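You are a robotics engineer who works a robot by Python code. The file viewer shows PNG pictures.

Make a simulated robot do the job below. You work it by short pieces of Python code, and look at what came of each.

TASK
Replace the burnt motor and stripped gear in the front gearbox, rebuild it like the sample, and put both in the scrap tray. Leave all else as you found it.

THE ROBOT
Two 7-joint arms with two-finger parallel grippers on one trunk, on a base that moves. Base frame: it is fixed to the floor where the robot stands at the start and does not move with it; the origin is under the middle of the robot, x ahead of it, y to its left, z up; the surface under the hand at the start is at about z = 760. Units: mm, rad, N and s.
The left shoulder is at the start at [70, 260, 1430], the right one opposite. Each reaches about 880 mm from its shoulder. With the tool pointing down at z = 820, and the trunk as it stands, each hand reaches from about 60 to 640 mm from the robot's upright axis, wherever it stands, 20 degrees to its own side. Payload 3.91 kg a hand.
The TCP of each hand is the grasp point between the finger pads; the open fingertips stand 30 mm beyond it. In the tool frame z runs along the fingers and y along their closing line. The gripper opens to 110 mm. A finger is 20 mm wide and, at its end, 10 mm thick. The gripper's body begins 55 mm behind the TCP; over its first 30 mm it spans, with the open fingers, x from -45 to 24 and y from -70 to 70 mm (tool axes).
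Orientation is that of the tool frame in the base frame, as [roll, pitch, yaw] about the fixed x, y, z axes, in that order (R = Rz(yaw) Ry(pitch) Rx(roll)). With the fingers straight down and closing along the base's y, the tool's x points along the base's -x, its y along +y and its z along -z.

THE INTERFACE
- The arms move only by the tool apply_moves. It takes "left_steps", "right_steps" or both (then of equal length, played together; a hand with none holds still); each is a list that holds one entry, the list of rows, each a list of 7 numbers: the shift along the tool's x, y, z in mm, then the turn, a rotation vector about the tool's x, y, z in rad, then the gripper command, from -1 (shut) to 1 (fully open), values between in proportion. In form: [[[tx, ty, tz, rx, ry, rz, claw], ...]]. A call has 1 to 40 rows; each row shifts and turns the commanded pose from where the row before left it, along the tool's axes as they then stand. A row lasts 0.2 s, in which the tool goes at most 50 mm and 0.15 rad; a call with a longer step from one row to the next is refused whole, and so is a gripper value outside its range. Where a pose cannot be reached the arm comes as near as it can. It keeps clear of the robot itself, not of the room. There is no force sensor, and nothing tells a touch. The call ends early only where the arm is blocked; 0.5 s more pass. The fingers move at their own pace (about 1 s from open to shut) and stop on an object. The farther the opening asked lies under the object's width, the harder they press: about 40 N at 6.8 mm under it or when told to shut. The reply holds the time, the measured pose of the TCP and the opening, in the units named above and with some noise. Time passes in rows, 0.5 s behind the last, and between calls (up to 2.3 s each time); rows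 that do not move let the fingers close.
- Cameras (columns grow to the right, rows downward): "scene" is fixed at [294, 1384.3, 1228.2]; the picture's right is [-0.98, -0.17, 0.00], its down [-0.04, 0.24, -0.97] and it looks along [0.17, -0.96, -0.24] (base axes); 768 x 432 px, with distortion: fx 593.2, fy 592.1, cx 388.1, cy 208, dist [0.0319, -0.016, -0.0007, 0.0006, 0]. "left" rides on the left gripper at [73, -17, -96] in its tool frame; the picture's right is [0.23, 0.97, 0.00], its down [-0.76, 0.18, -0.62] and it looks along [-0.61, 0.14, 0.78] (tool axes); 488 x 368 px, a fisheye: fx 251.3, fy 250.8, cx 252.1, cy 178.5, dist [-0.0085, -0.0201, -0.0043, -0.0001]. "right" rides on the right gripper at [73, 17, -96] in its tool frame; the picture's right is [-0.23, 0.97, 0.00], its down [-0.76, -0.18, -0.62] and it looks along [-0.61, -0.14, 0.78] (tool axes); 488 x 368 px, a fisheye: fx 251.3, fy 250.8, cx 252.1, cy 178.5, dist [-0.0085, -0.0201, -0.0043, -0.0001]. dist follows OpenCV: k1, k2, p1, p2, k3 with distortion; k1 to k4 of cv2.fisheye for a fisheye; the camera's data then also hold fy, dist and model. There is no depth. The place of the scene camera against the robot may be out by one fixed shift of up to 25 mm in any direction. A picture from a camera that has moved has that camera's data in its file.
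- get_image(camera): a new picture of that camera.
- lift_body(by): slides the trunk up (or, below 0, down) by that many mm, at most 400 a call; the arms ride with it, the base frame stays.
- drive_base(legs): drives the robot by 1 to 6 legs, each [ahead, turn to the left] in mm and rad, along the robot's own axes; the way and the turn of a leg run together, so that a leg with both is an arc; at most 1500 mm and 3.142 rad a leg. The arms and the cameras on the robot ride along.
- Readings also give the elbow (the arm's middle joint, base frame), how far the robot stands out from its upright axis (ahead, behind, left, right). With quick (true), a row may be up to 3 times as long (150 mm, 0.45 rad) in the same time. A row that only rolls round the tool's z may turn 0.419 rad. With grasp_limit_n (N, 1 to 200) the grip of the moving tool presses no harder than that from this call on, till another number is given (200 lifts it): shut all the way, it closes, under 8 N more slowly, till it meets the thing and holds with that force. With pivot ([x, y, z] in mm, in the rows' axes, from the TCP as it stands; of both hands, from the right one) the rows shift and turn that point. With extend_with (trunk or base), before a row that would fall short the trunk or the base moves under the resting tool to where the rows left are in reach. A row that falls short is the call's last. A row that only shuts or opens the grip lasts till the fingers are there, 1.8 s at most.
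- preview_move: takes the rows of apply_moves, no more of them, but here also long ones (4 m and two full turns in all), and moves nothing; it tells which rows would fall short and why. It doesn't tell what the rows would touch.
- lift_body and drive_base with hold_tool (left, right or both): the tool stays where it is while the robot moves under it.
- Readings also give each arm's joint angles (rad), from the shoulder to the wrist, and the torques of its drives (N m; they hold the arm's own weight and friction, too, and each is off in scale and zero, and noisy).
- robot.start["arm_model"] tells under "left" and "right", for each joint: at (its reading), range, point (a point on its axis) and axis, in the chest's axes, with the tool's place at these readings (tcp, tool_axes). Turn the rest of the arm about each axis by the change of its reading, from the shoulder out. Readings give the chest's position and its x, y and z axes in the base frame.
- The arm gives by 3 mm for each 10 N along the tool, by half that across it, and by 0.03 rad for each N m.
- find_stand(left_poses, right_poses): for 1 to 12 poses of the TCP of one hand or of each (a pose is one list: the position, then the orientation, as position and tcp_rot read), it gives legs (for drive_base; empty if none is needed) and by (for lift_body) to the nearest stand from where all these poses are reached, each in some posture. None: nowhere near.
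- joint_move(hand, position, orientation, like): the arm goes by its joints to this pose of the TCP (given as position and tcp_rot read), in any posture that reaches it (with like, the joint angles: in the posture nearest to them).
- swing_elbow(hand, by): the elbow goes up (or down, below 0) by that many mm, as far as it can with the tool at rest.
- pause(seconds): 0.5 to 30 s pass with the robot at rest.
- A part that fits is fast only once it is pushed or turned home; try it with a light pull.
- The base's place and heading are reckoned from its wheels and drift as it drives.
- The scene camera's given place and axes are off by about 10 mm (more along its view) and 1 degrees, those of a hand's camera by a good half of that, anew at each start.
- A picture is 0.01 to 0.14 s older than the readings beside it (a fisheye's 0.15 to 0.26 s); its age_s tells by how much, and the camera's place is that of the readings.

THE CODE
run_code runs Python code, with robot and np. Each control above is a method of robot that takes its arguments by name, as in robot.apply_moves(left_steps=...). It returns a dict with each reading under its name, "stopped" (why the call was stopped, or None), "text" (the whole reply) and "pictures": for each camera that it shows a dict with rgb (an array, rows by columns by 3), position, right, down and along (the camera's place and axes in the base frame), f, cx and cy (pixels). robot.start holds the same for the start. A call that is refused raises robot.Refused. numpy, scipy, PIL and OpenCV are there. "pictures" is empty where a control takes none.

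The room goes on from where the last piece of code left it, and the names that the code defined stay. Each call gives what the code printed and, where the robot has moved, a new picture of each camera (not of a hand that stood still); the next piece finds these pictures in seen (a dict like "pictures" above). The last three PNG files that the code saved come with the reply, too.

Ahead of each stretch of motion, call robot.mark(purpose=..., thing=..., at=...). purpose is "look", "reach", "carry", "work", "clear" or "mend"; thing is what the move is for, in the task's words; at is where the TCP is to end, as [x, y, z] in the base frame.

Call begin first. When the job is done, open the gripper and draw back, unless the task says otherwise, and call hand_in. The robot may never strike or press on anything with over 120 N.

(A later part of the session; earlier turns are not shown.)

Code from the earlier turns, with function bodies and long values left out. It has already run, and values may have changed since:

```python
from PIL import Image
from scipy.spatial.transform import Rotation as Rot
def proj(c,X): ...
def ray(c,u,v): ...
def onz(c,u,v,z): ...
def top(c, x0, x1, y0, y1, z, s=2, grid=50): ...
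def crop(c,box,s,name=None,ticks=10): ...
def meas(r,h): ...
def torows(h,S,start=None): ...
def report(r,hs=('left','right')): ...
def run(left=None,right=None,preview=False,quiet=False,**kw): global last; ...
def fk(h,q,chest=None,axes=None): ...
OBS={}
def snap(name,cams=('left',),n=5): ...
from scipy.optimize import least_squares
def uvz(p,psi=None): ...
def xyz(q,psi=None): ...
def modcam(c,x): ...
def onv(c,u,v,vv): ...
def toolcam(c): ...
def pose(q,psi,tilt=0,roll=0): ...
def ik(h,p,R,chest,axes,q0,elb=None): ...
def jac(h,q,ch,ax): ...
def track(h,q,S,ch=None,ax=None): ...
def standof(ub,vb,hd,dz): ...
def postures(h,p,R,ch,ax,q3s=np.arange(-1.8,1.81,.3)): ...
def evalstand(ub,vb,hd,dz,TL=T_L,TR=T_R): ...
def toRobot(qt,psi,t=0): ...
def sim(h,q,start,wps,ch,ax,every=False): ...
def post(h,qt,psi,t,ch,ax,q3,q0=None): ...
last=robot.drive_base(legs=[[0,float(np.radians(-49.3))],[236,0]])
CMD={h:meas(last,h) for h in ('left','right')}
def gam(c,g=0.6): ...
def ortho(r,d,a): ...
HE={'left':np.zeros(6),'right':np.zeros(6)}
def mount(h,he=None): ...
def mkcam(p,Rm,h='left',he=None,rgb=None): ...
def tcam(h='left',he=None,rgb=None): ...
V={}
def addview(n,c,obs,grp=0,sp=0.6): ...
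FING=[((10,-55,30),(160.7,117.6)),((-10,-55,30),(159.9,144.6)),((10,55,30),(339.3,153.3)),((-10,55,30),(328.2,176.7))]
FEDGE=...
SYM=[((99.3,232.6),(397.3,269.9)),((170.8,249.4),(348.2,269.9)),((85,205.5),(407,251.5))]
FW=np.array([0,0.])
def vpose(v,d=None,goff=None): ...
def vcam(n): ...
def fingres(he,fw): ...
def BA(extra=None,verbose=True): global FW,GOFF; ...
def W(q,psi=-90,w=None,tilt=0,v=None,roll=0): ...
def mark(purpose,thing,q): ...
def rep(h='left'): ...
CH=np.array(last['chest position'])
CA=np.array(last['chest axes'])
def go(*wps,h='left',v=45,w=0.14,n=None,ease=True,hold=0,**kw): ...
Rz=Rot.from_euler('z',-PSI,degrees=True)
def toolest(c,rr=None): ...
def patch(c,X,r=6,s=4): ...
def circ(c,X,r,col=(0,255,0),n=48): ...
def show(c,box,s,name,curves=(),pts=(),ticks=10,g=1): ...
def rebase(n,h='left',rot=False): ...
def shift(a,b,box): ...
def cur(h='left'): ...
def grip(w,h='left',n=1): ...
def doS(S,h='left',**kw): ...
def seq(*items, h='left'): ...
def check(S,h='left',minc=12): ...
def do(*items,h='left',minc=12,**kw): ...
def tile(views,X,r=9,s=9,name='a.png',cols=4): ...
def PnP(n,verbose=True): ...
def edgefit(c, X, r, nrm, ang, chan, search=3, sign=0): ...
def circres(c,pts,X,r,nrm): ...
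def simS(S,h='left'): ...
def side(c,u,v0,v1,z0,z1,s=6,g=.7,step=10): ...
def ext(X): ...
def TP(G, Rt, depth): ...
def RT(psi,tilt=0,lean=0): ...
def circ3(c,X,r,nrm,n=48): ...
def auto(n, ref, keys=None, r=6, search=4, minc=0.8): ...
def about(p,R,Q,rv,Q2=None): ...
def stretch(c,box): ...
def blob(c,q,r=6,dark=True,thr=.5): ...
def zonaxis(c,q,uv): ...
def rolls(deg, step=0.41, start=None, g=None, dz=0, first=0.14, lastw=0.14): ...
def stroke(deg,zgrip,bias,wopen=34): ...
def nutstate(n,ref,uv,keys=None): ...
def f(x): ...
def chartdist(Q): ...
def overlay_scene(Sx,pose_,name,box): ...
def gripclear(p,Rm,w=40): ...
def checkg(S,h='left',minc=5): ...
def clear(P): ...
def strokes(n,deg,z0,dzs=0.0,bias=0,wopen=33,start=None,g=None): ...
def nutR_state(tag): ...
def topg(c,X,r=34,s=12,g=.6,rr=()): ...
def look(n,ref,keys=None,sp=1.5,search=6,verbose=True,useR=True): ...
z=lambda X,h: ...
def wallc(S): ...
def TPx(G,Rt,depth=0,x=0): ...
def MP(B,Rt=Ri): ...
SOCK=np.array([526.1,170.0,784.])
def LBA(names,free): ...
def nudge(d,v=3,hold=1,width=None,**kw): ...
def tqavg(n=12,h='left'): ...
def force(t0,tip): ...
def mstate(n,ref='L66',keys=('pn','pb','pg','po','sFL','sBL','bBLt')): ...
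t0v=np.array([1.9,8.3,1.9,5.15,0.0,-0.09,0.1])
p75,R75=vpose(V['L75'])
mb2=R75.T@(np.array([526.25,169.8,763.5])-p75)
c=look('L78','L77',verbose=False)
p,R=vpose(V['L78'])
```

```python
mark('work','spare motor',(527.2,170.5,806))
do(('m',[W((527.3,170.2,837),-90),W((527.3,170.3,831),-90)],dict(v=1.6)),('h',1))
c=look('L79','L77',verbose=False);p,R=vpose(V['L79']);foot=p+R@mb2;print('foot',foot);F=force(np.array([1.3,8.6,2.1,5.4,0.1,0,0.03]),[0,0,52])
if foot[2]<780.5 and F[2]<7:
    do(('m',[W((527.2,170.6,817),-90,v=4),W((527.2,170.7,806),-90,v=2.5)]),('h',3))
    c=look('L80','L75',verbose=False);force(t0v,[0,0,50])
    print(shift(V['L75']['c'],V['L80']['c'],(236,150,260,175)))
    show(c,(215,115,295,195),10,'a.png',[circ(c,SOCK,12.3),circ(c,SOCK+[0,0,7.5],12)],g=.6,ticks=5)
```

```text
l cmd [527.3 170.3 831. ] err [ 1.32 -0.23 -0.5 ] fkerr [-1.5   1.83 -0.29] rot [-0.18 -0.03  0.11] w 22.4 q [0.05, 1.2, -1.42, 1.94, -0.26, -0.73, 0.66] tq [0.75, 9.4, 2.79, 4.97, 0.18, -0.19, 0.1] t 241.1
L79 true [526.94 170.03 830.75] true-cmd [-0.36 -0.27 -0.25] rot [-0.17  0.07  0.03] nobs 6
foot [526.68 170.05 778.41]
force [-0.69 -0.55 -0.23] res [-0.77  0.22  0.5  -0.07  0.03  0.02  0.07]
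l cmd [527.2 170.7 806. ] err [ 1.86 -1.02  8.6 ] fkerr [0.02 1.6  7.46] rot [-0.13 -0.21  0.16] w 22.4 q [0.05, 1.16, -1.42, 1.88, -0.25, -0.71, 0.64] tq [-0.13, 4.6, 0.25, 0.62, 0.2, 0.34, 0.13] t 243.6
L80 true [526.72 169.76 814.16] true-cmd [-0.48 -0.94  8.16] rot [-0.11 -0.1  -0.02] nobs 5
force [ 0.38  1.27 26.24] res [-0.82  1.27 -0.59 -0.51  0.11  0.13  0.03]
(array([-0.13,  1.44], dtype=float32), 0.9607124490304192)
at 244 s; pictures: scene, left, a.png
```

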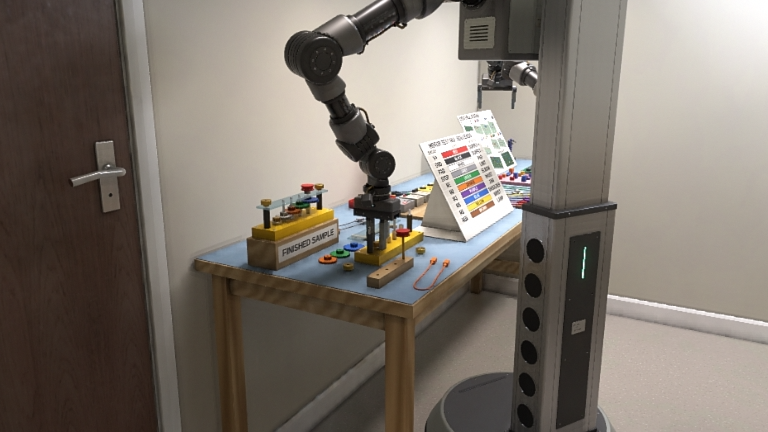

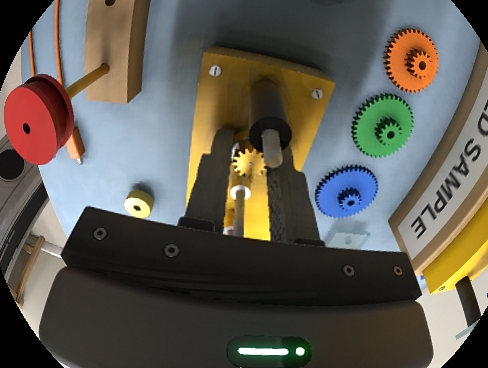

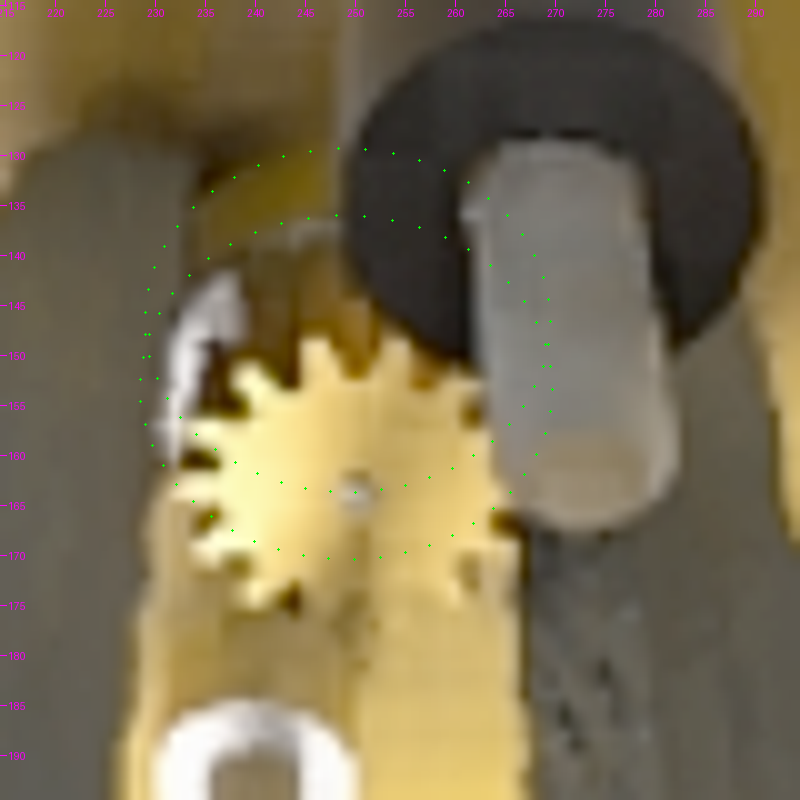

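```python
nudge((-0.3,0,8),v=4,hold=1)
do(('h',4),('m',[W((527.0,170.8,820),-90)],dict(v=2)),('h',1),grasp_limit_n=4)
c=look('L81','L80',verbose=False);force(t0v,[0,0,50])
sh,cc=shift(V['L75']['c'],V['L81']['c'],(236,150,260,175));print(sh,cc,'motor top',zonaxis(c,np.array([249.8,162.4])+sh,(526.25,169.8)),'pressed',zonaxis(vcam('L75'),(249.8,162.4),(526.25,169.8)))
show(c,(215,115,295,195),10,'a.png',[circ(c,SOCK,12.3),circ(c,SOCK+[0,0,7.5],12)],g=.6,ticks=5)
```

```text
l cmd [526.9 170.7 814. ] err [ 2.22 -0.89  0.8 ] fkerr [-0.95  0.82  0.49] rot [-0.23 -0.07  0.14] w 22.4 q [0.04, 1.16, -1.42, 1.88, -0.25, -0.71, 0.64] tq [0.58, 7.96, 2.46, 3.76, 0.13, -0.07, 0.09] t 244.7
l cmd [527.  170.8 820. ] err [ 1.36 -0.92 -0.1 ] fkerr [-1.74  1.62 -0.19] rot [-0.35 -0.06  0.18] w 23.2 q [0.04, 1.18, -1.41, 1.9, -0.25, -0.71, 0.64] tq [-0.72, 9.84, 1.21, 5.05, -0.28, -0.43, 0.11] t 246.9
L81 true [526.67 170.17 819.11] true-cmd [-0.33 -0.63 -0.89] rot [-0.35  0.04  0.06] nobs 5
force [ 0.46 -2.03 -2.17] res [-1.79  0.2  -0.01  0.23  0.13 -0.02  0.01]
[0.17 1.59] 0.9356046713355418 motor top (np.float64(805.6415458933142), array([0.48, 0.1 ])) pressed (np.float64(801.3803660550889), array([-0., -0.]))
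at 247 s; pictures: scene, left, a.png
```

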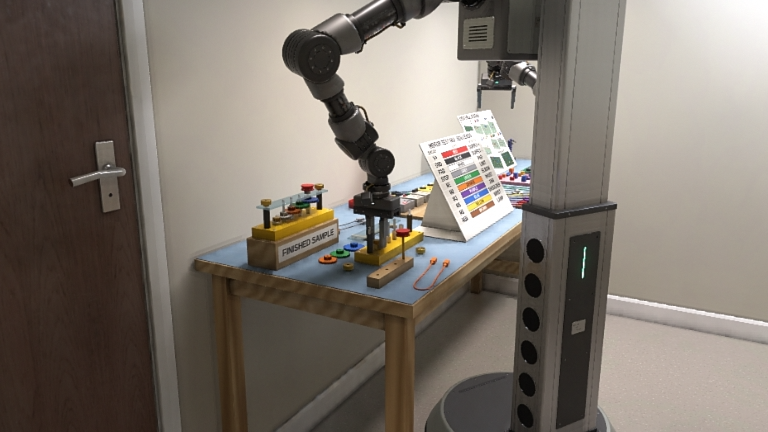

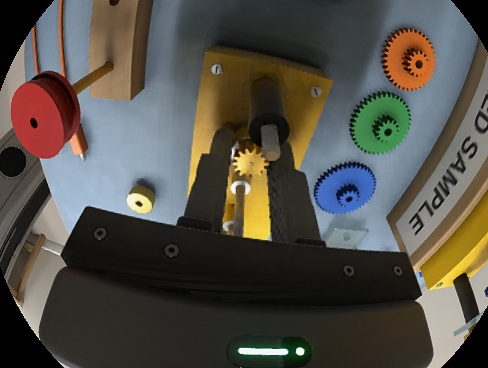

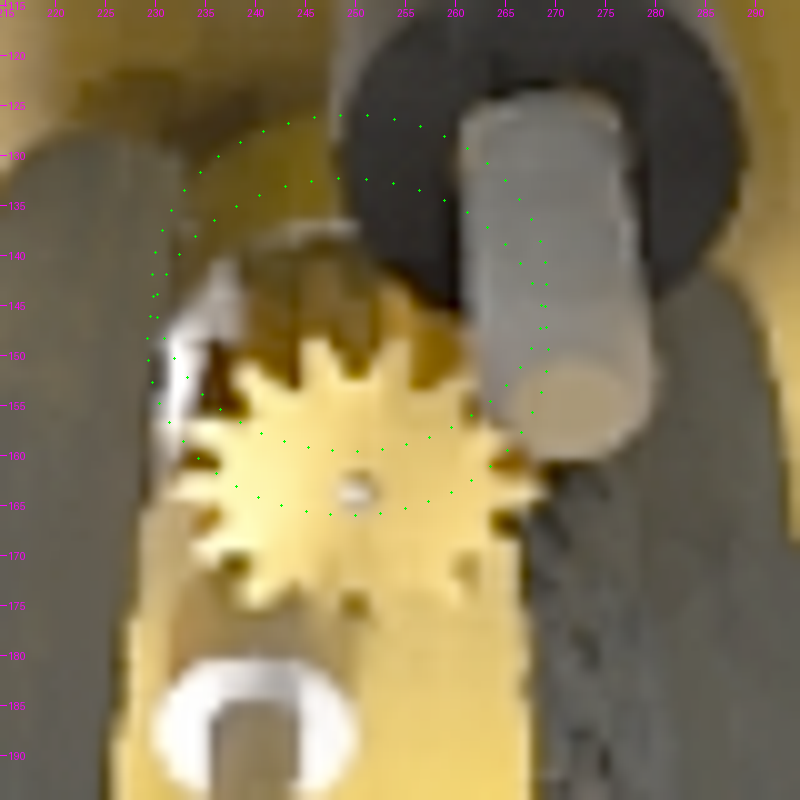

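```python
mark('work','spare motor',(527,170.8,813.5))
do(('m',[W((526.9,170.7,813.5),-90)],dict(v=3)),('h',1))
mark('clear','spare motor',(620,255,850))
do(('g',34),('m',[W((526.9,170.7,845),-90,34)],dict(v=16)),('h',1),grasp_limit_n=200)
c=look('L82','L57',['pn','pg','po','sBL','pb','sFL'],verbose=True)
q=proj(c,np.array([526.25,169.8,801.5]));print(q)
show(c,(int(q[0])-30,int(q[1])-35,int(q[0])+30,int(q[1])+25),14,'a.png',[circ(c,SOCK,12.3)],pts={'m':np.array([526.25,169.8,801.5])},g=.9,ticks=5)
cr,=snap('R0',('right',));crop(cr,(0,0,488,368),2,'b.png')
print(meas(last,'right'),uvz(meas(last,'right')[0]),last['right_joint angles'])
```

```text
l cmd [526.9 170.7 813.5] err [ 0.27 -0.36  2.  ] fkerr [-1.21  1.56  0.42] rot [-0.29 -0.2   0.23] w 23.2 q [0.04, 1.16, -1.41, 1.88, -0.24, -0.71, 0.64] tq [-0.89, 8.07, 0.4, 3.74, -0.25, -0.14, 0.02] t 248.0
l cmd [526.9 170.7 845. ] err [-0.06 -0.99 -1.2 ] fkerr [-3.04 -0.04 -1.87] rot [-0.37 -0.13  0.1 ] w 34.1 q [0.04, 1.22, -1.4, 1.99, -0.27, -0.75, 0.67] tq [0.58, 8.87, 1.99, 5.25, 0.1, 0.06, 0.07] t 249.8
L82 pose [525.22 170.03 842.89] d [ 0.38  0.08 -0.44 -0.08 -0.05 -0.13] res {'pn': [0.1, -0.0], 'pb': [-0.1, 0.1], 'pg': [-0.0, -0.1], 'sFL': [-0.0, -0.2], 'sBL': [0.3, 0.1], 'po': [-0.1, -0.0]}
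L82 true [525.22 170.03 842.89] true-cmd [-1.68 -0.67 -2.11] rot [-0.27 -0.04  0.06] nobs 6
[251.89 139.11]
(array([ 288. , -890. , 1108.8]), Rotation.from_matrix(array([[ 0.01,  1.  , -0.01],
                            [ 0.89, -0.01, -0.45],
                            [-0.45, -0.  , -0.89]]))) [ 544.96 -760.31 1108.8 ] [0.529, 0.264, -0.108, 1.674, -0.119, -1.841, 0.852]
at 250 s; pictures: scene, left, a.png, b.png
```

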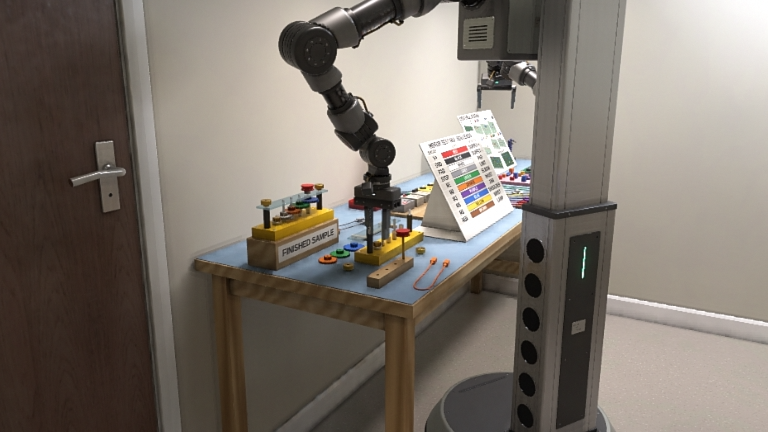

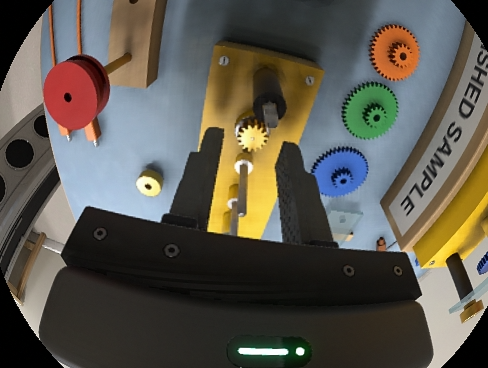

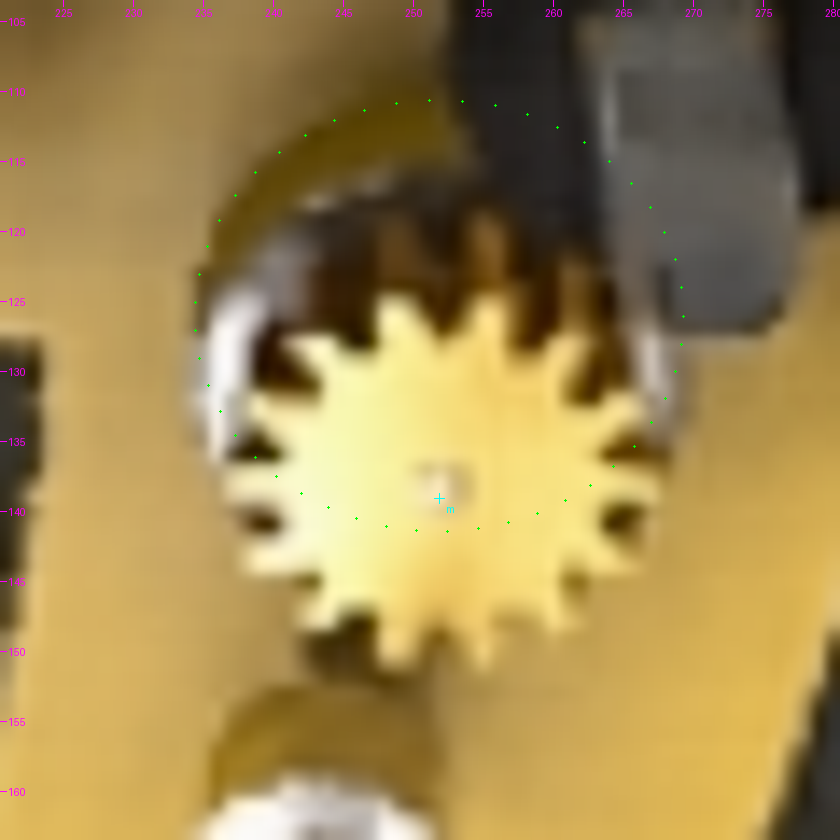

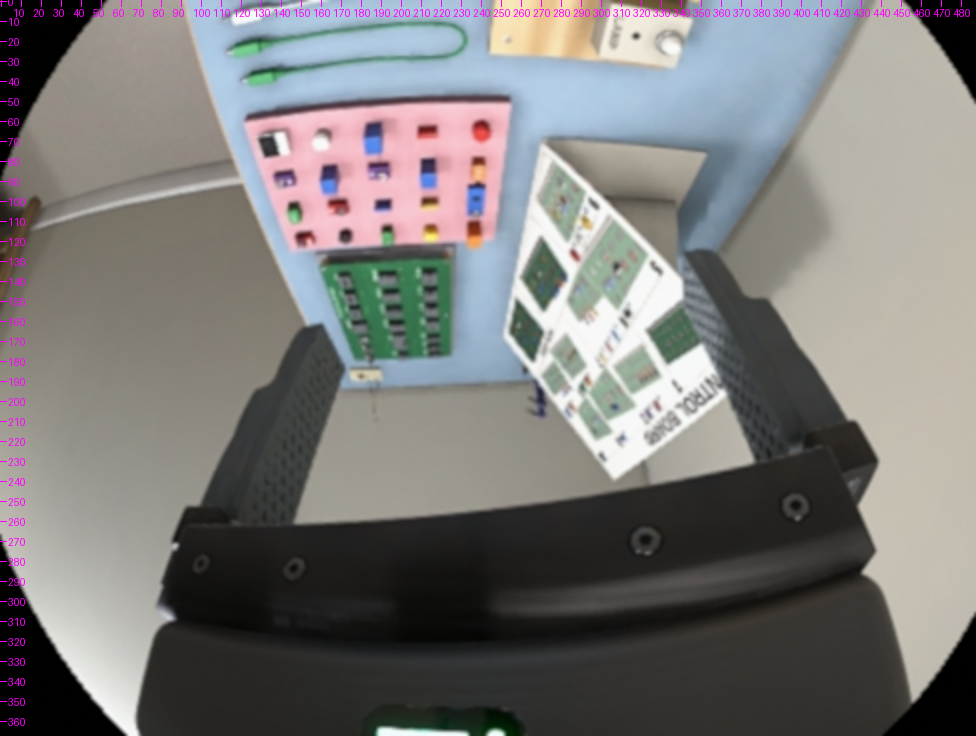

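```python
ims=[]
st=robot.start['pictures']
for c in [st['right'],OBS['1r'],OBS['2r']]: ims.append(crop(c,(0,0,488,368),1.3,None,20))
o=Image.new('RGB',(ims[0].width*2,ims[0].height*2))
for i,im in enumerate(ims): o.paste(im,((i%2)*im.width,(i//2)*im.height))
o.save('a.png')
CMD['right']=meas(last,'right')
Rt=(Rz*CMD['right'][1]).as_matrix();print(Rt)
S=seq(('m',[W((470,-770,960),-55,60,tilt=24),W((440,-770,800),-45,60,tilt=18)],dict(v=48)),('m',[W((420,-740,860),-40,tilt=15),W((345,-520,860),-10,tilt=5),W((335,-250,870),30,tilt=0),W((400,-20,885),70),W((480,90,890),90),W((526,141.5,885),90),W((526,141.5,823),90)],dict(v=48)),h='right')
simS(S[::2],'right')
```

```text
[[-0.26  0.96  0.13]
 [ 0.85  0.29 -0.43]
 [-0.45 -0.   -0.89]]
tcp [ 534. -762. 1088.] cam [ 479. -658. 1142.] [0.48, 0.26, -0.06, 1.67, -0.13, -1.79, 0.79] j5 [ 442. -662. 1219.] elb [ 254. -563. 1121.] 0.0 192
tcp [ 492. -767. 1004.] cam [ 421. -676. 1061.] [0.3, 0.2, 0.14, 1.64, -0.21, -1.56, 0.56] j5 [ 387. -666. 1149.] elb [ 213. -522. 1088.] 0.1 185
tcp [ 462. -770.  916.] cam [ 380. -692.  978.] [0.22, 0.18, 0.25, 1.46, -0.31, -1.33, 0.42] j5 [ 350. -676. 1083.] elb [ 191. -504. 1077.] 0.0 185
tcp [ 444. -770.  823.] cam [ 358. -703.  892.] [0.24, 0.23, 0.21, 1.14, -0.32, -1.07, 0.34] j5 [ 336. -688. 1018.] elb [ 187. -519. 1082.] 0.0 179
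tcp [ 433. -760.  820.] cam [ 345. -700.  892.] [0.21, 0.22, 0.24, 1.16, -0.39, -1.1, 0.32] j5 [ 325. -688. 1016.] elb [ 180. -515. 1079.] 0.0 180
tcp [ 405. -695.  860.] cam [ 312. -653.  940.] [0.09, 0.09, 0.42, 1.51, -0.67, -1.38, 0.3] j5 [ 296. -648. 1044.] elb [ 164. -455. 1060.] 0.0 158
tcp [ 374. -606.  860.] cam [ 281. -586.  947.] [-0.04, -0.06, 0.48, 1.72, -0.85, -1.5, 0.21] j5 [ 272. -580. 1041.] elb [ 148. -382. 1052.] 0.0 120
tcp [ 345. -517.  860.] cam [ 255. -519.  953.] [-0.19, -0.17, 0.44, 1.88, -0.97, -1.58, 0.13] j5 [ 252. -512. 1042.] elb [ 125. -316. 1058.] 0.2 120
tcp [ 341. -424.  864.] cam [ 257. -446.  959.] [-0.32, -0.09, 0.1, 1.96, -1.03, -1.6, 0.29] j5 [ 258. -451. 1047.] elb [  74. -308. 1064.] 0.0 122
tcp [ 338. -330.  867.] cam [ 265. -371.  965.] [-0.34, 0.0, -0.28, 1.96, -1.09, -1.66, 0.5] j5 [ 281. -387. 1049.] elb [  55. -326. 1064.] 0.0 123
tcp [ 339. -237.  871.] cam [ 280. -294.  971.] [-0.28, -0.01, -0.61, 1.86, -1.16, -1.75, 0.64] j5 [ 311. -308. 1047.] elb [  78. -322. 1061.] 0.0 121
tcp [ 364. -146.  877.] cam [ 323. -217.  977.] [-0.16, -0.13, -0.87, 1.65, -1.2, -1.79, 0.67] j5 [ 360. -222. 1050.] elb [ 138. -297. 1061.] 0.0 102
tcp [390. -56. 883.] cam [ 370. -136.  983.] [-0.01, -0.31, -1.12, 1.35, -1.2, -1.72, 0.68] j5 [ 407. -131. 1061.] elb [ 216. -265. 1080.] 0.0 71
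tcp [433.  25. 887.] cam [433. -56. 987.] [0.03, -0.35, -1.5, 1.29, 0.13, -1.59, -0.53] j5 [ 361.  -59. 1072.] elb [ 227. -251. 1087.] 25.0 83
tcp [489. 100. 889.] cam [506.  20. 989.] [-0.01, -0.35, -1.61, 1.29, 0.77, -1.59, -1.25] j5 [ 313.  -31. 1075.] elb [ 209. -240. 1087.] 25.0 88
tcp [526. 141. 846.] cam [543.  61. 946.] [0.03, -0.35, -1.42, 1.2, -0.18, -1.55, -0.5] j5 [ 397.  -89. 1054.] elb [ 240. -260. 1088.] 25.0 76
at 250 s; pictures: a.png
```

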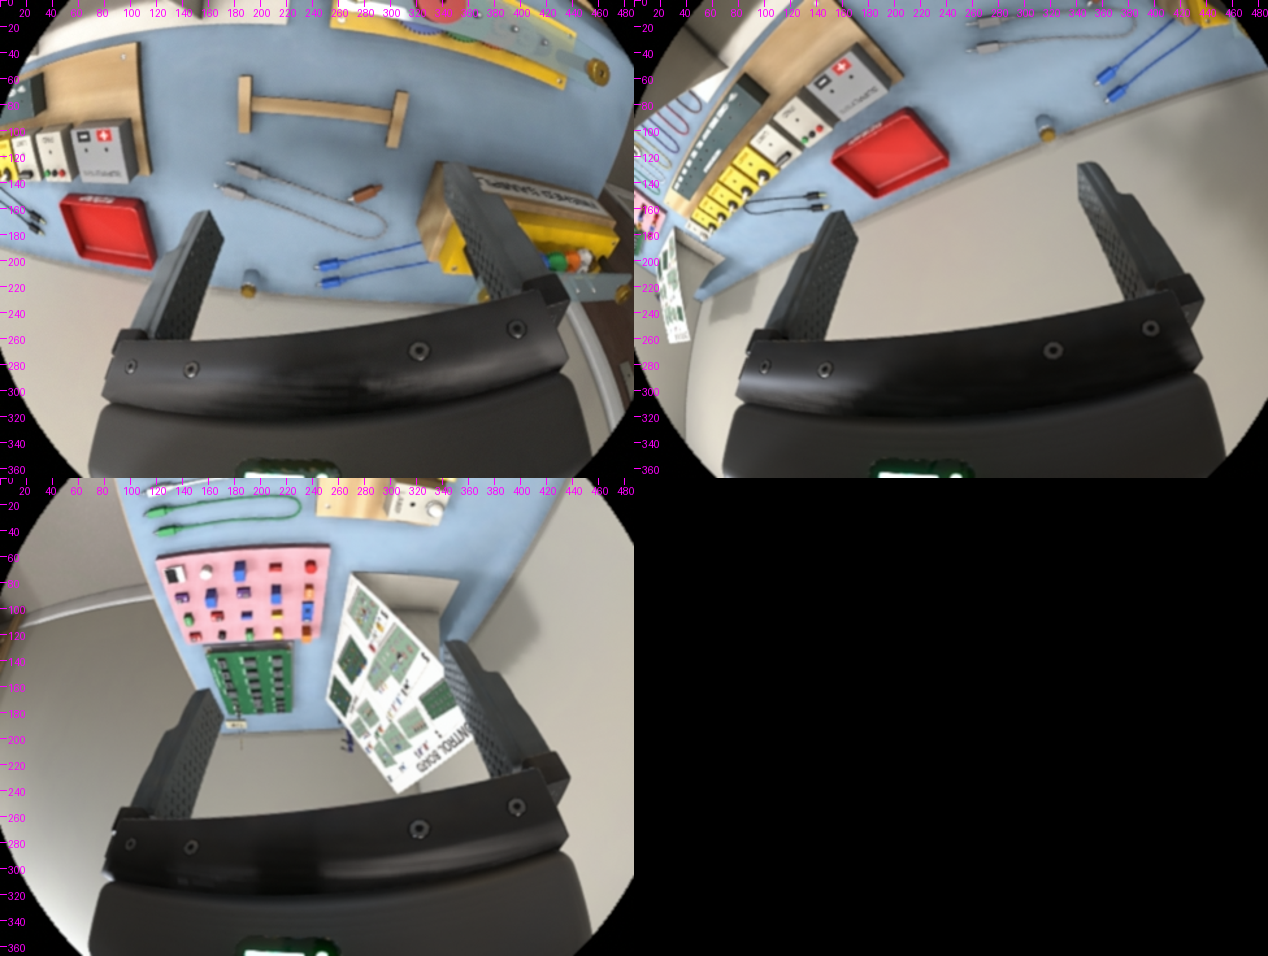

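```python
ims=[]
for c in [st['left'],OBS['1l'],OBS['2l'],OBS['3l']]: ims.append(crop(c,(0,0,488,368),1.3,None,20))
o=Image.new('RGB',(ims[0].width*2,ims[0].height*2))
for i,im in enumerate(ims): o.paste(im,((i%2)*im.width,(i//2)*im.height))
o.save('a.png')
s,=snap('S83',('scene',),n=8);crop(s,(480,140,545,220),12,'b.png',5)
s0=OBS['1s'];crop(s0,(480,140,640,240),7,'c.png',10)
```

```text
at 250 s; pictures: a.png, b.png, c.png
```

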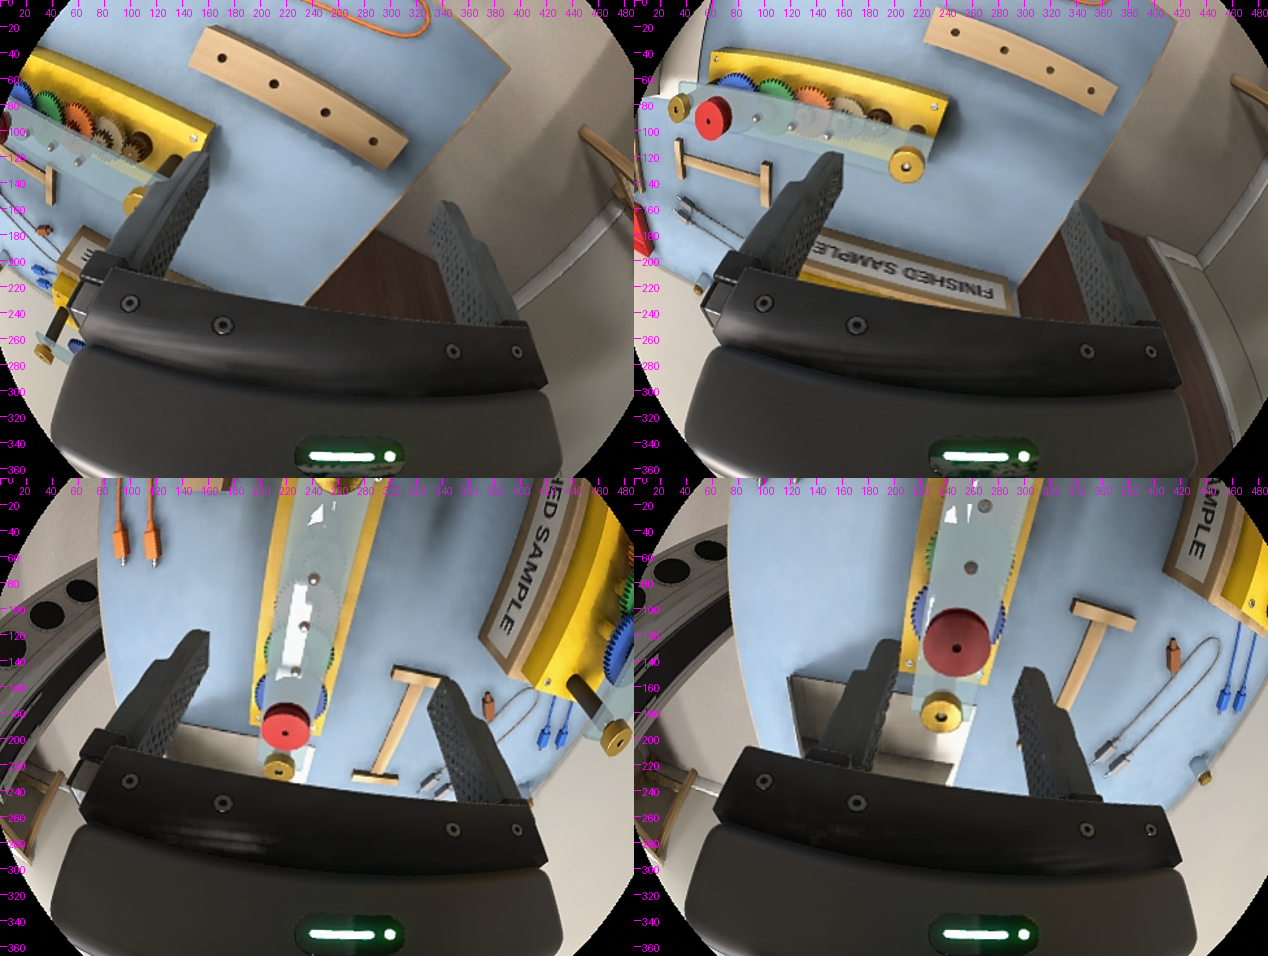

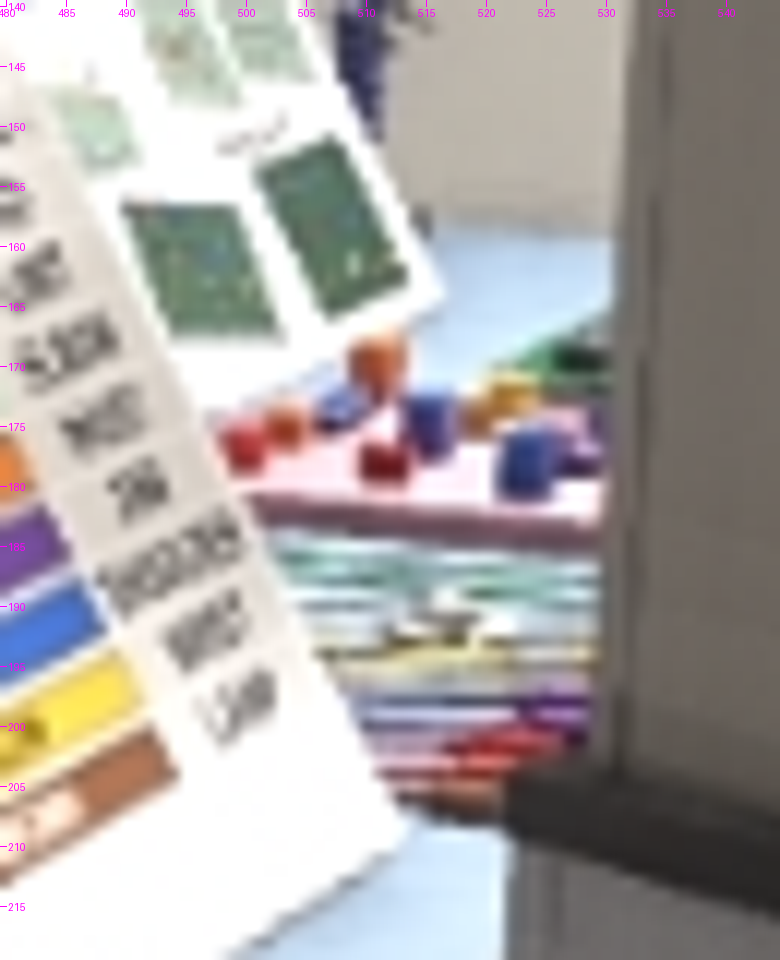

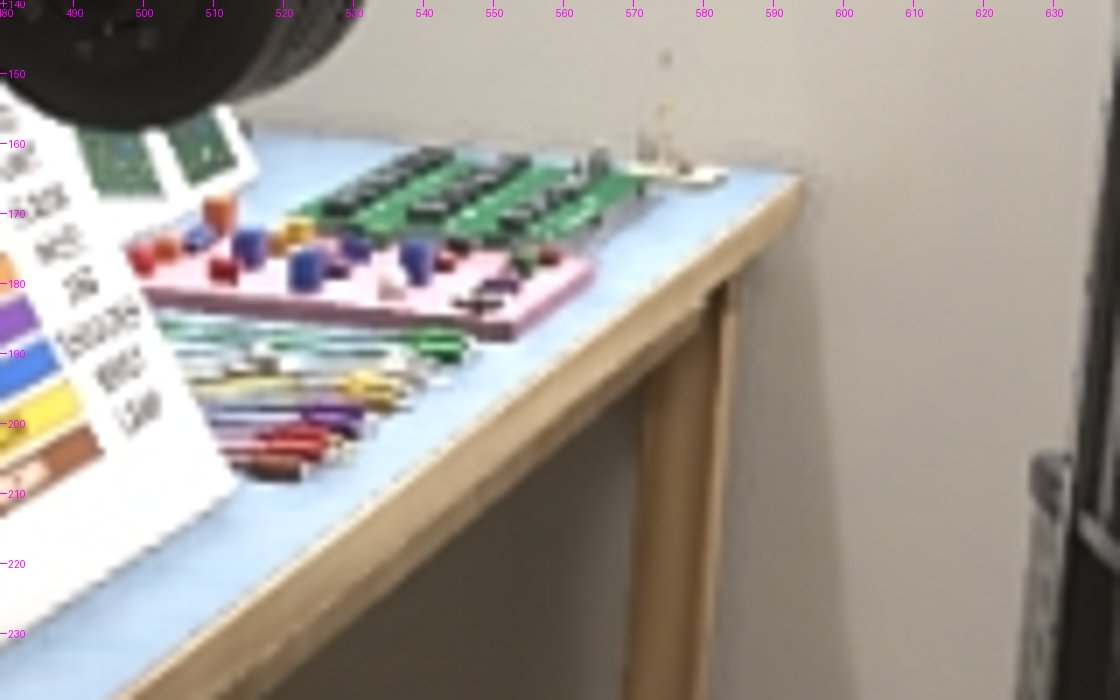

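```python
P,Rt=fk('right',last['right_joint angles'],CH,CA);pm,Rm2=meas(last,'right');print(P[-1],pm)
CMD['right']=((P[-1]+pm)/2,Rot.concatenate([Rm2,Rot.from_matrix(Rt)]).mean())
mark('reach','spare gear',(440,-770,800))
S=seq(('m',[W((480,-768,985),-56,70,tilt=23),W((448,-768,885),-47,50,tilt=18,v=40)],dict(v=48)),('h',1),h='right')
simS(S,'right');check(S,'right');doS(S,'right')
c,=snap('R1',('right',));addview('R1',c,{},sp=1.5)
show(vcam('R1'),(0,0,488,368),2,'a.png',pts={'g':np.array([447,-776,770.])})
top(vcam('R1'),330,620,-900,-620,764,3,50).save('b.png')
```

```text
[ 289.52 -887.54 1109.59] [ 288.  -890.  1108.8]
tcp [ 535. -760. 1090.] cam [ 480. -657. 1144.] [0.48, 0.25, -0.06, 1.68, -0.13, -1.79, 0.79] j5 [ 443. -661. 1221.] elb [ 255. -563. 1121.] 0.0 192
tcp [ 514. -763. 1050.] cam [ 450. -666. 1107.] [0.39, 0.22, 0.05, 1.67, -0.16, -1.7, 0.66] j5 [ 416. -664. 1188.] elb [ 236. -541. 1103.] 0.0 187
tcp [ 494. -766. 1011.] cam [ 422. -677. 1070.] [0.32, 0.18, 0.16, 1.64, -0.21, -1.6, 0.52] j5 [ 391. -667. 1156.] elb [ 221. -520. 1089.] 0.0 185
tcp [ 476. -768.  973.] cam [ 398. -686. 1035.] [0.28, 0.15, 0.26, 1.59, -0.27, -1.51, 0.42] j5 [ 370. -672. 1126.] elb [ 212. -505. 1081.] 0.0 188
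tcp [ 465. -768.  938.] cam [ 384. -692. 1003.] [0.25, 0.15, 0.3, 1.51, -0.31, -1.43, 0.36] j5 [ 358. -676. 1100.] elb [ 206. -500. 1078.] 0.0 188
tcp [ 454. -768.  903.] cam [ 369. -698.  971.] [0.24, 0.15, 0.33, 1.42, -0.35, -1.35, 0.31] j5 [ 347. -682. 1075.] elb [ 200. -500. 1077.] 0.0 189
tcp [ 448. -768.  885.] cam [ 363. -701.  955.] [0.24, 0.16, 0.33, 1.36, -0.36, -1.31, 0.29] j5 [ 341. -685. 1062.] elb [ 197. -501. 1077.] 0.0 190
tcp [ 448. -768.  885.] cam [ 363. -701.  955.] [0.24, 0.16, 0.33, 1.36, -0.36, -1.31, 0.29] j5 [ 341. -685. 1062.] elb [ 197. -501. 1077.] 0.0 190
r cmd [ 448. -768.  885.] err [ 2.61 -0.58  0.  ] fkerr [ 3.14  1.4  -0.4 ] rot [ 0.03 -0.37  0.04] w 49.9 q [0.24, 0.15, 0.34, 1.36, -0.33, -1.31, 0.26] tq [14.56, 5.63, 0.79, 7.9, -0.01, 0.57, -0.15] t 252.4
at 252 s; pictures: scene, right, a.png, b.png
```

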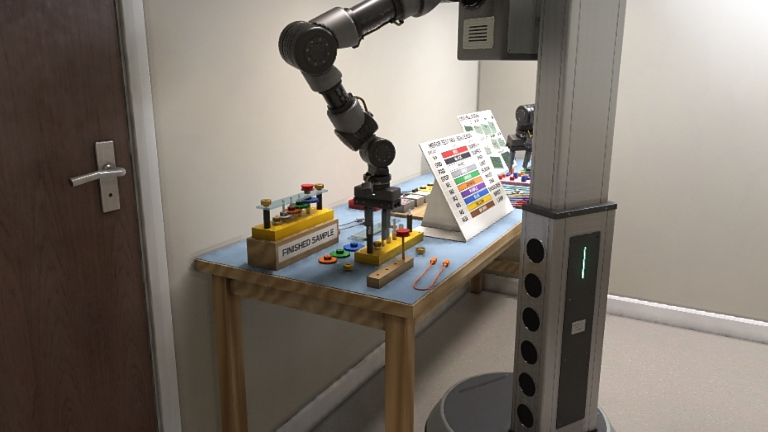

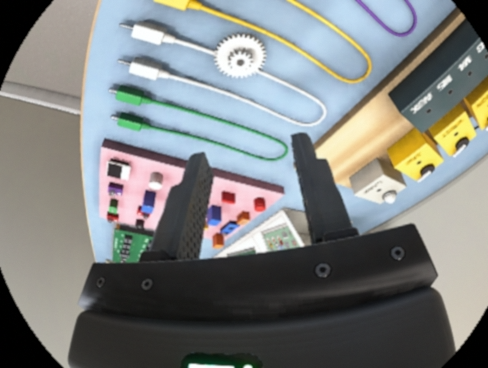

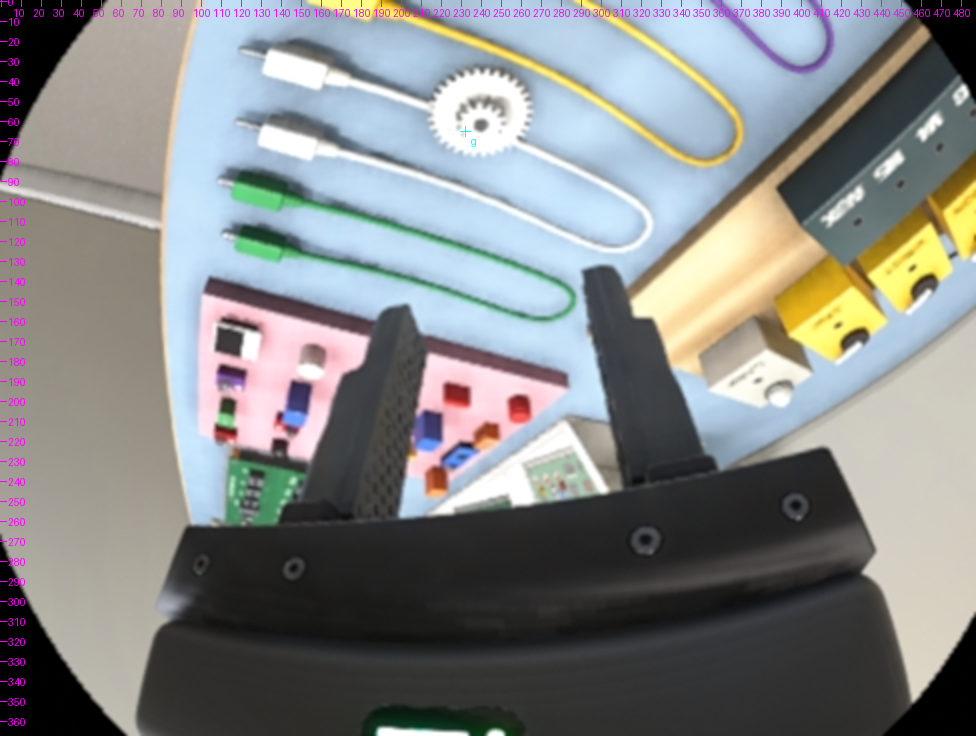

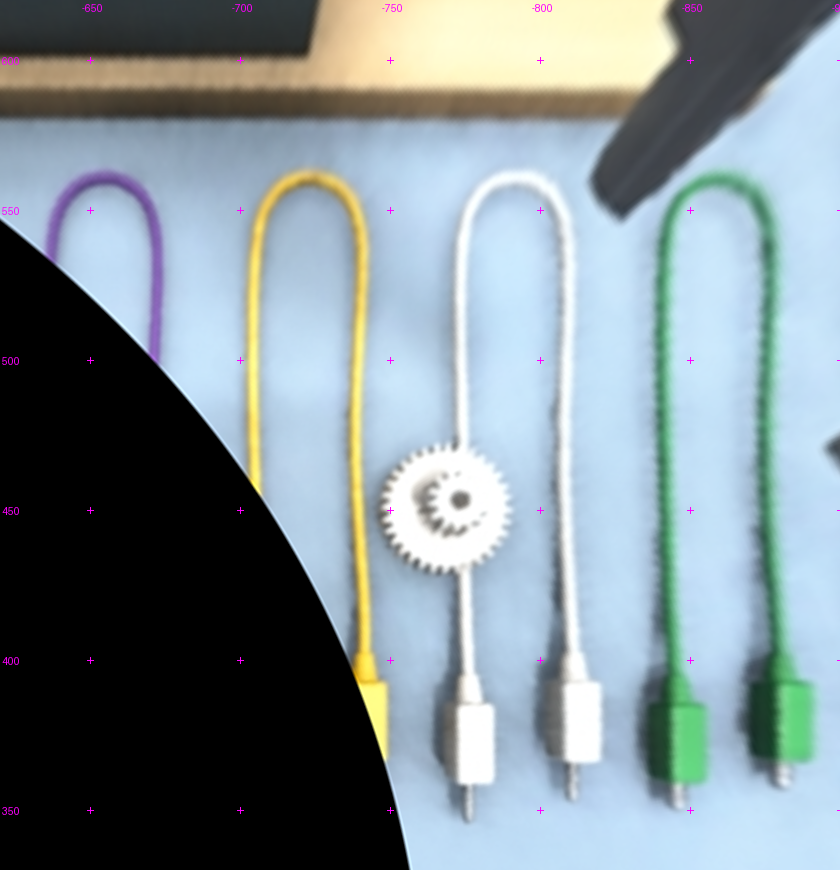

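```python
print(FING,FEDGE,SYM,FW)
c0=OBS['R0r'];c1=V['R1']['c']
ims=[crop(gam(c1,.6),(int(x)-12,int(y)-12,int(x)+12,int(y)+12),12,None,5) for x,y in [(100,281),(146,284),(322,270),(397,253)]]
cl=V['L57']['c']
ims+=[crop(gam(cl,.6),(int(x)-12,int(y)-12,int(x)+12,int(y)+12),12,None,5) for x,y in [(100,233),(171,250),(348,270),(397,271)]]
o=Image.new('RGB',(288*4,288*2))
for i,im in enumerate(ims): o.paste(im,((i%4)*288,(i//4)*288))
o.save('a.png')
ims=[crop(gam(c,.6),b,9,None,5) for c,b in [(c0,(135,150,185,200)),(c0,(325,115,375,165)),(c1,(175,140,225,190)),(c1,(278,122,328,172))]]
o=Image.new('RGB',(900,900))
for i,im in enumerate(ims): o.paste(im,((i%2)*450,(i//2)*450))
o.save('b.png')
crop(gam(c1,2.5),(205,25,275,90),14,'c.png',5)
```

```text
[((10, -55, 30), (160.7, 117.6)), ((-10, -55, 30), (159.9, 144.6)), ((10, 55, 30), (339.3, 153.3)), ((-10, 55, 30), (328.2, 176.7))] [((-10, -55), (138, 186)), ((-10, -55), (126.5, 212)), ((10, -55), (105.5, 208)), ((10, -55), (130, 165)), ((-10, 55), (351.5, 248.5)), ((-10, 55), (343, 221)), ((10, 55), (381, 249)), ((10, 55), (365, 210))] [((99.3, 232.6), (397.3, 269.9)), ((170.8, 249.4), (348.2, 269.9)), ((85, 205.5), (407, 251.5))] [-0.29  0.96]
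at 252 s; pictures: a.png, b.png, c.png
```

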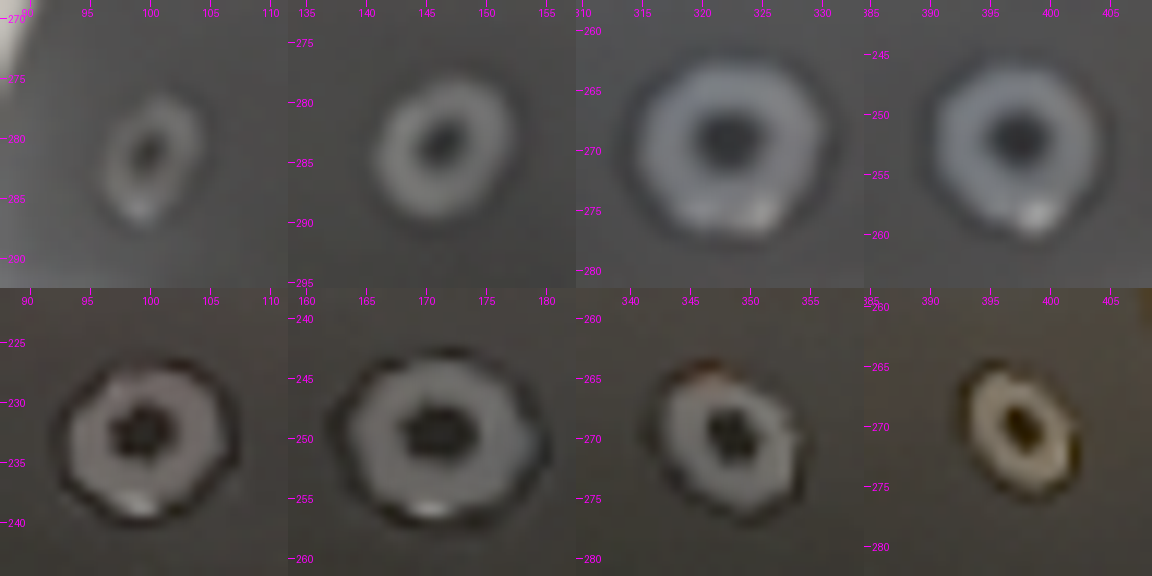

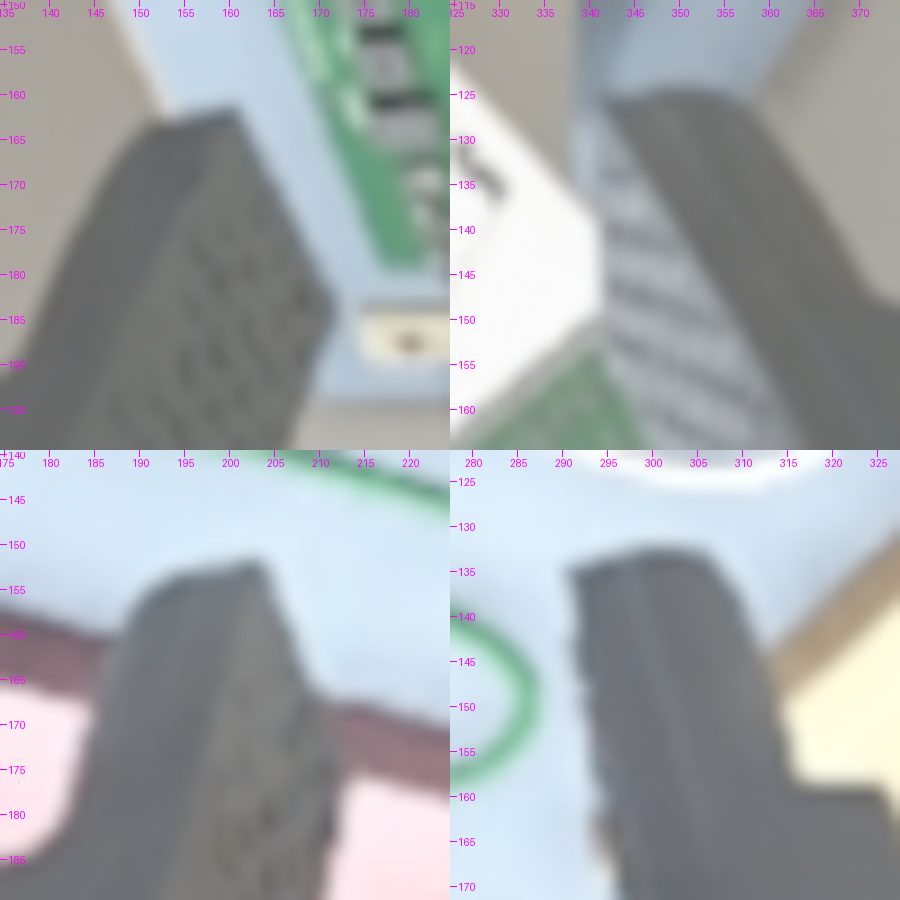

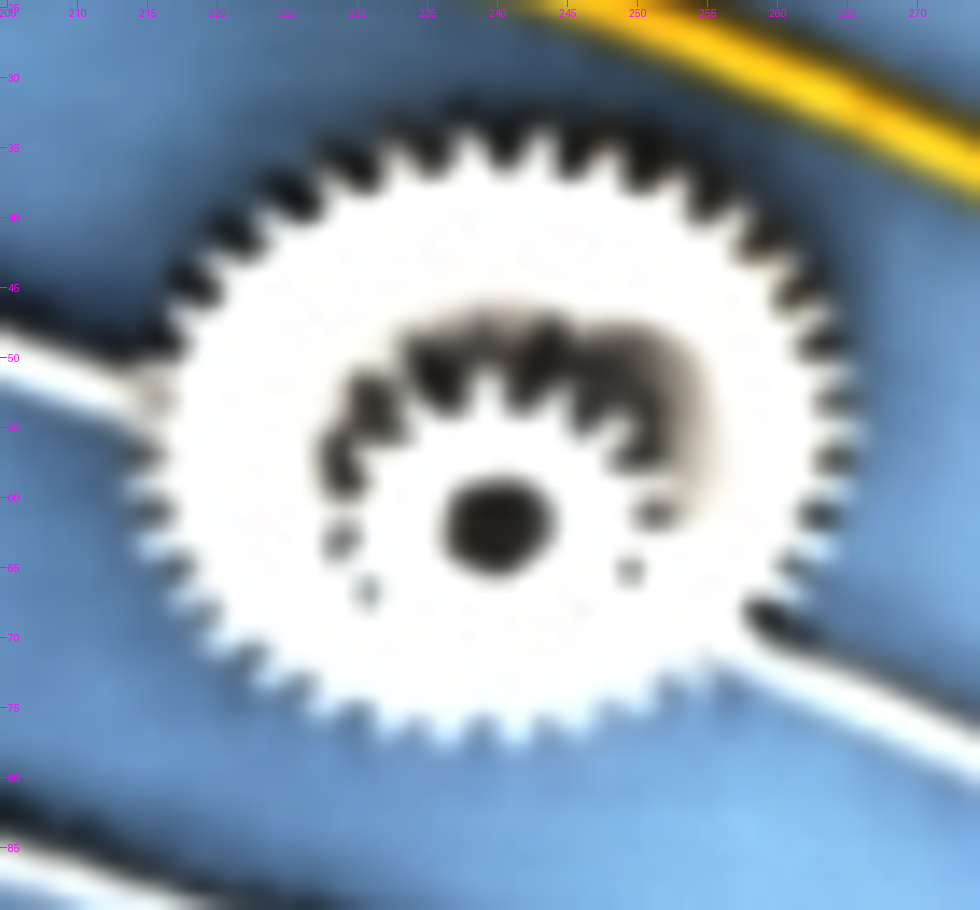

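```python
tl=tcam('left')
def hit(c,q,x=24):
    o,w=ray(c,*q);return o+w*(x-o[0])/w[0]
SC=[hit(tl,q) for q in [(99.3,232.6),(170.8,249.4),(348.2,269.9),(397.3,269.9)]];print(np.array(SC))
SC=[np.array([24,s*abs(SC[a][1]-SC[b][1])/2,(SC[a][2]+SC[b][2])/2]) for s,a,b in [(-1,0,3),(-1,1,2),(1,1,2),(1,0,3)]]
obsR=list(zip(SC,[(99.8,281.3),(146.2,283.5),(322.0,269.3),(397.4,252.1)],[.3]*4))
fx,fy=10+FW[0],FW[1]
obsR+=[(np.array([fx,-55-fy,30]),(160.6,161.3),.7),(np.array([-fx,-55-fy,30]),(172,184),.7),(np.array([fx,55+fy,30]),(341,126),.7),(np.array([-fx,55+fy,30]),(341,152),.9),
 (np.array([fx,-25-fy,30]),(203.6,151.6),.7),(np.array([-fx,-25-fy,30]),(212.8,176),1.),(np.array([fx,25+fy,30]),(290.3,134.6),.7)]
f=lambda he:np.r_[he[:3]/5,he[3:]/10,np.concatenate([(proj(tcam('right',he),X)-q)/s for X,q,s in obsR])]
s_=least_squares(f,np.zeros(6));print(s_.x,s_.fun[6:].reshape(-1,2),np.sqrt(np.diag(np.linalg.inv(s_.jac.T@s_.jac))));HE['right']=s_.x
c=vcam('R1');print(vpose(V['R1'])[0])
top(c,400,500,-820,-720,767,8,10).save('b.png')
print(onz(c,239.9,62,778))
```

```text
[[ 24.   -45.74 -64.8 ]
 [ 24.   -25.15 -64.75]
 [ 24.    24.98 -64.81]
 [ 24.    45.62 -64.75]]
[ 7.27  3.07 -0.32  2.42  4.12 -5.3 ] [[-0.74  0.3 ]
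 [ 0.01  0.71]
 [ 0.55 -0.43]
 [-0.84 -0.11]
 [ 0.44 -0.62]
 [ 0.95 -0.22]
 [-0.77 -0.3 ]
 [ 0.45  1.46]
 [ 0.65 -0.6 ]
 [ 1.11  0.1 ]
 [-0.04 -0.55]] [0.15 0.2  0.13 1.32 1.96 2.31]
[ 451.02 -767.44  884.52]
[ 445.03 -758.16  778.  ]
at 252 s; pictures: b.png
```

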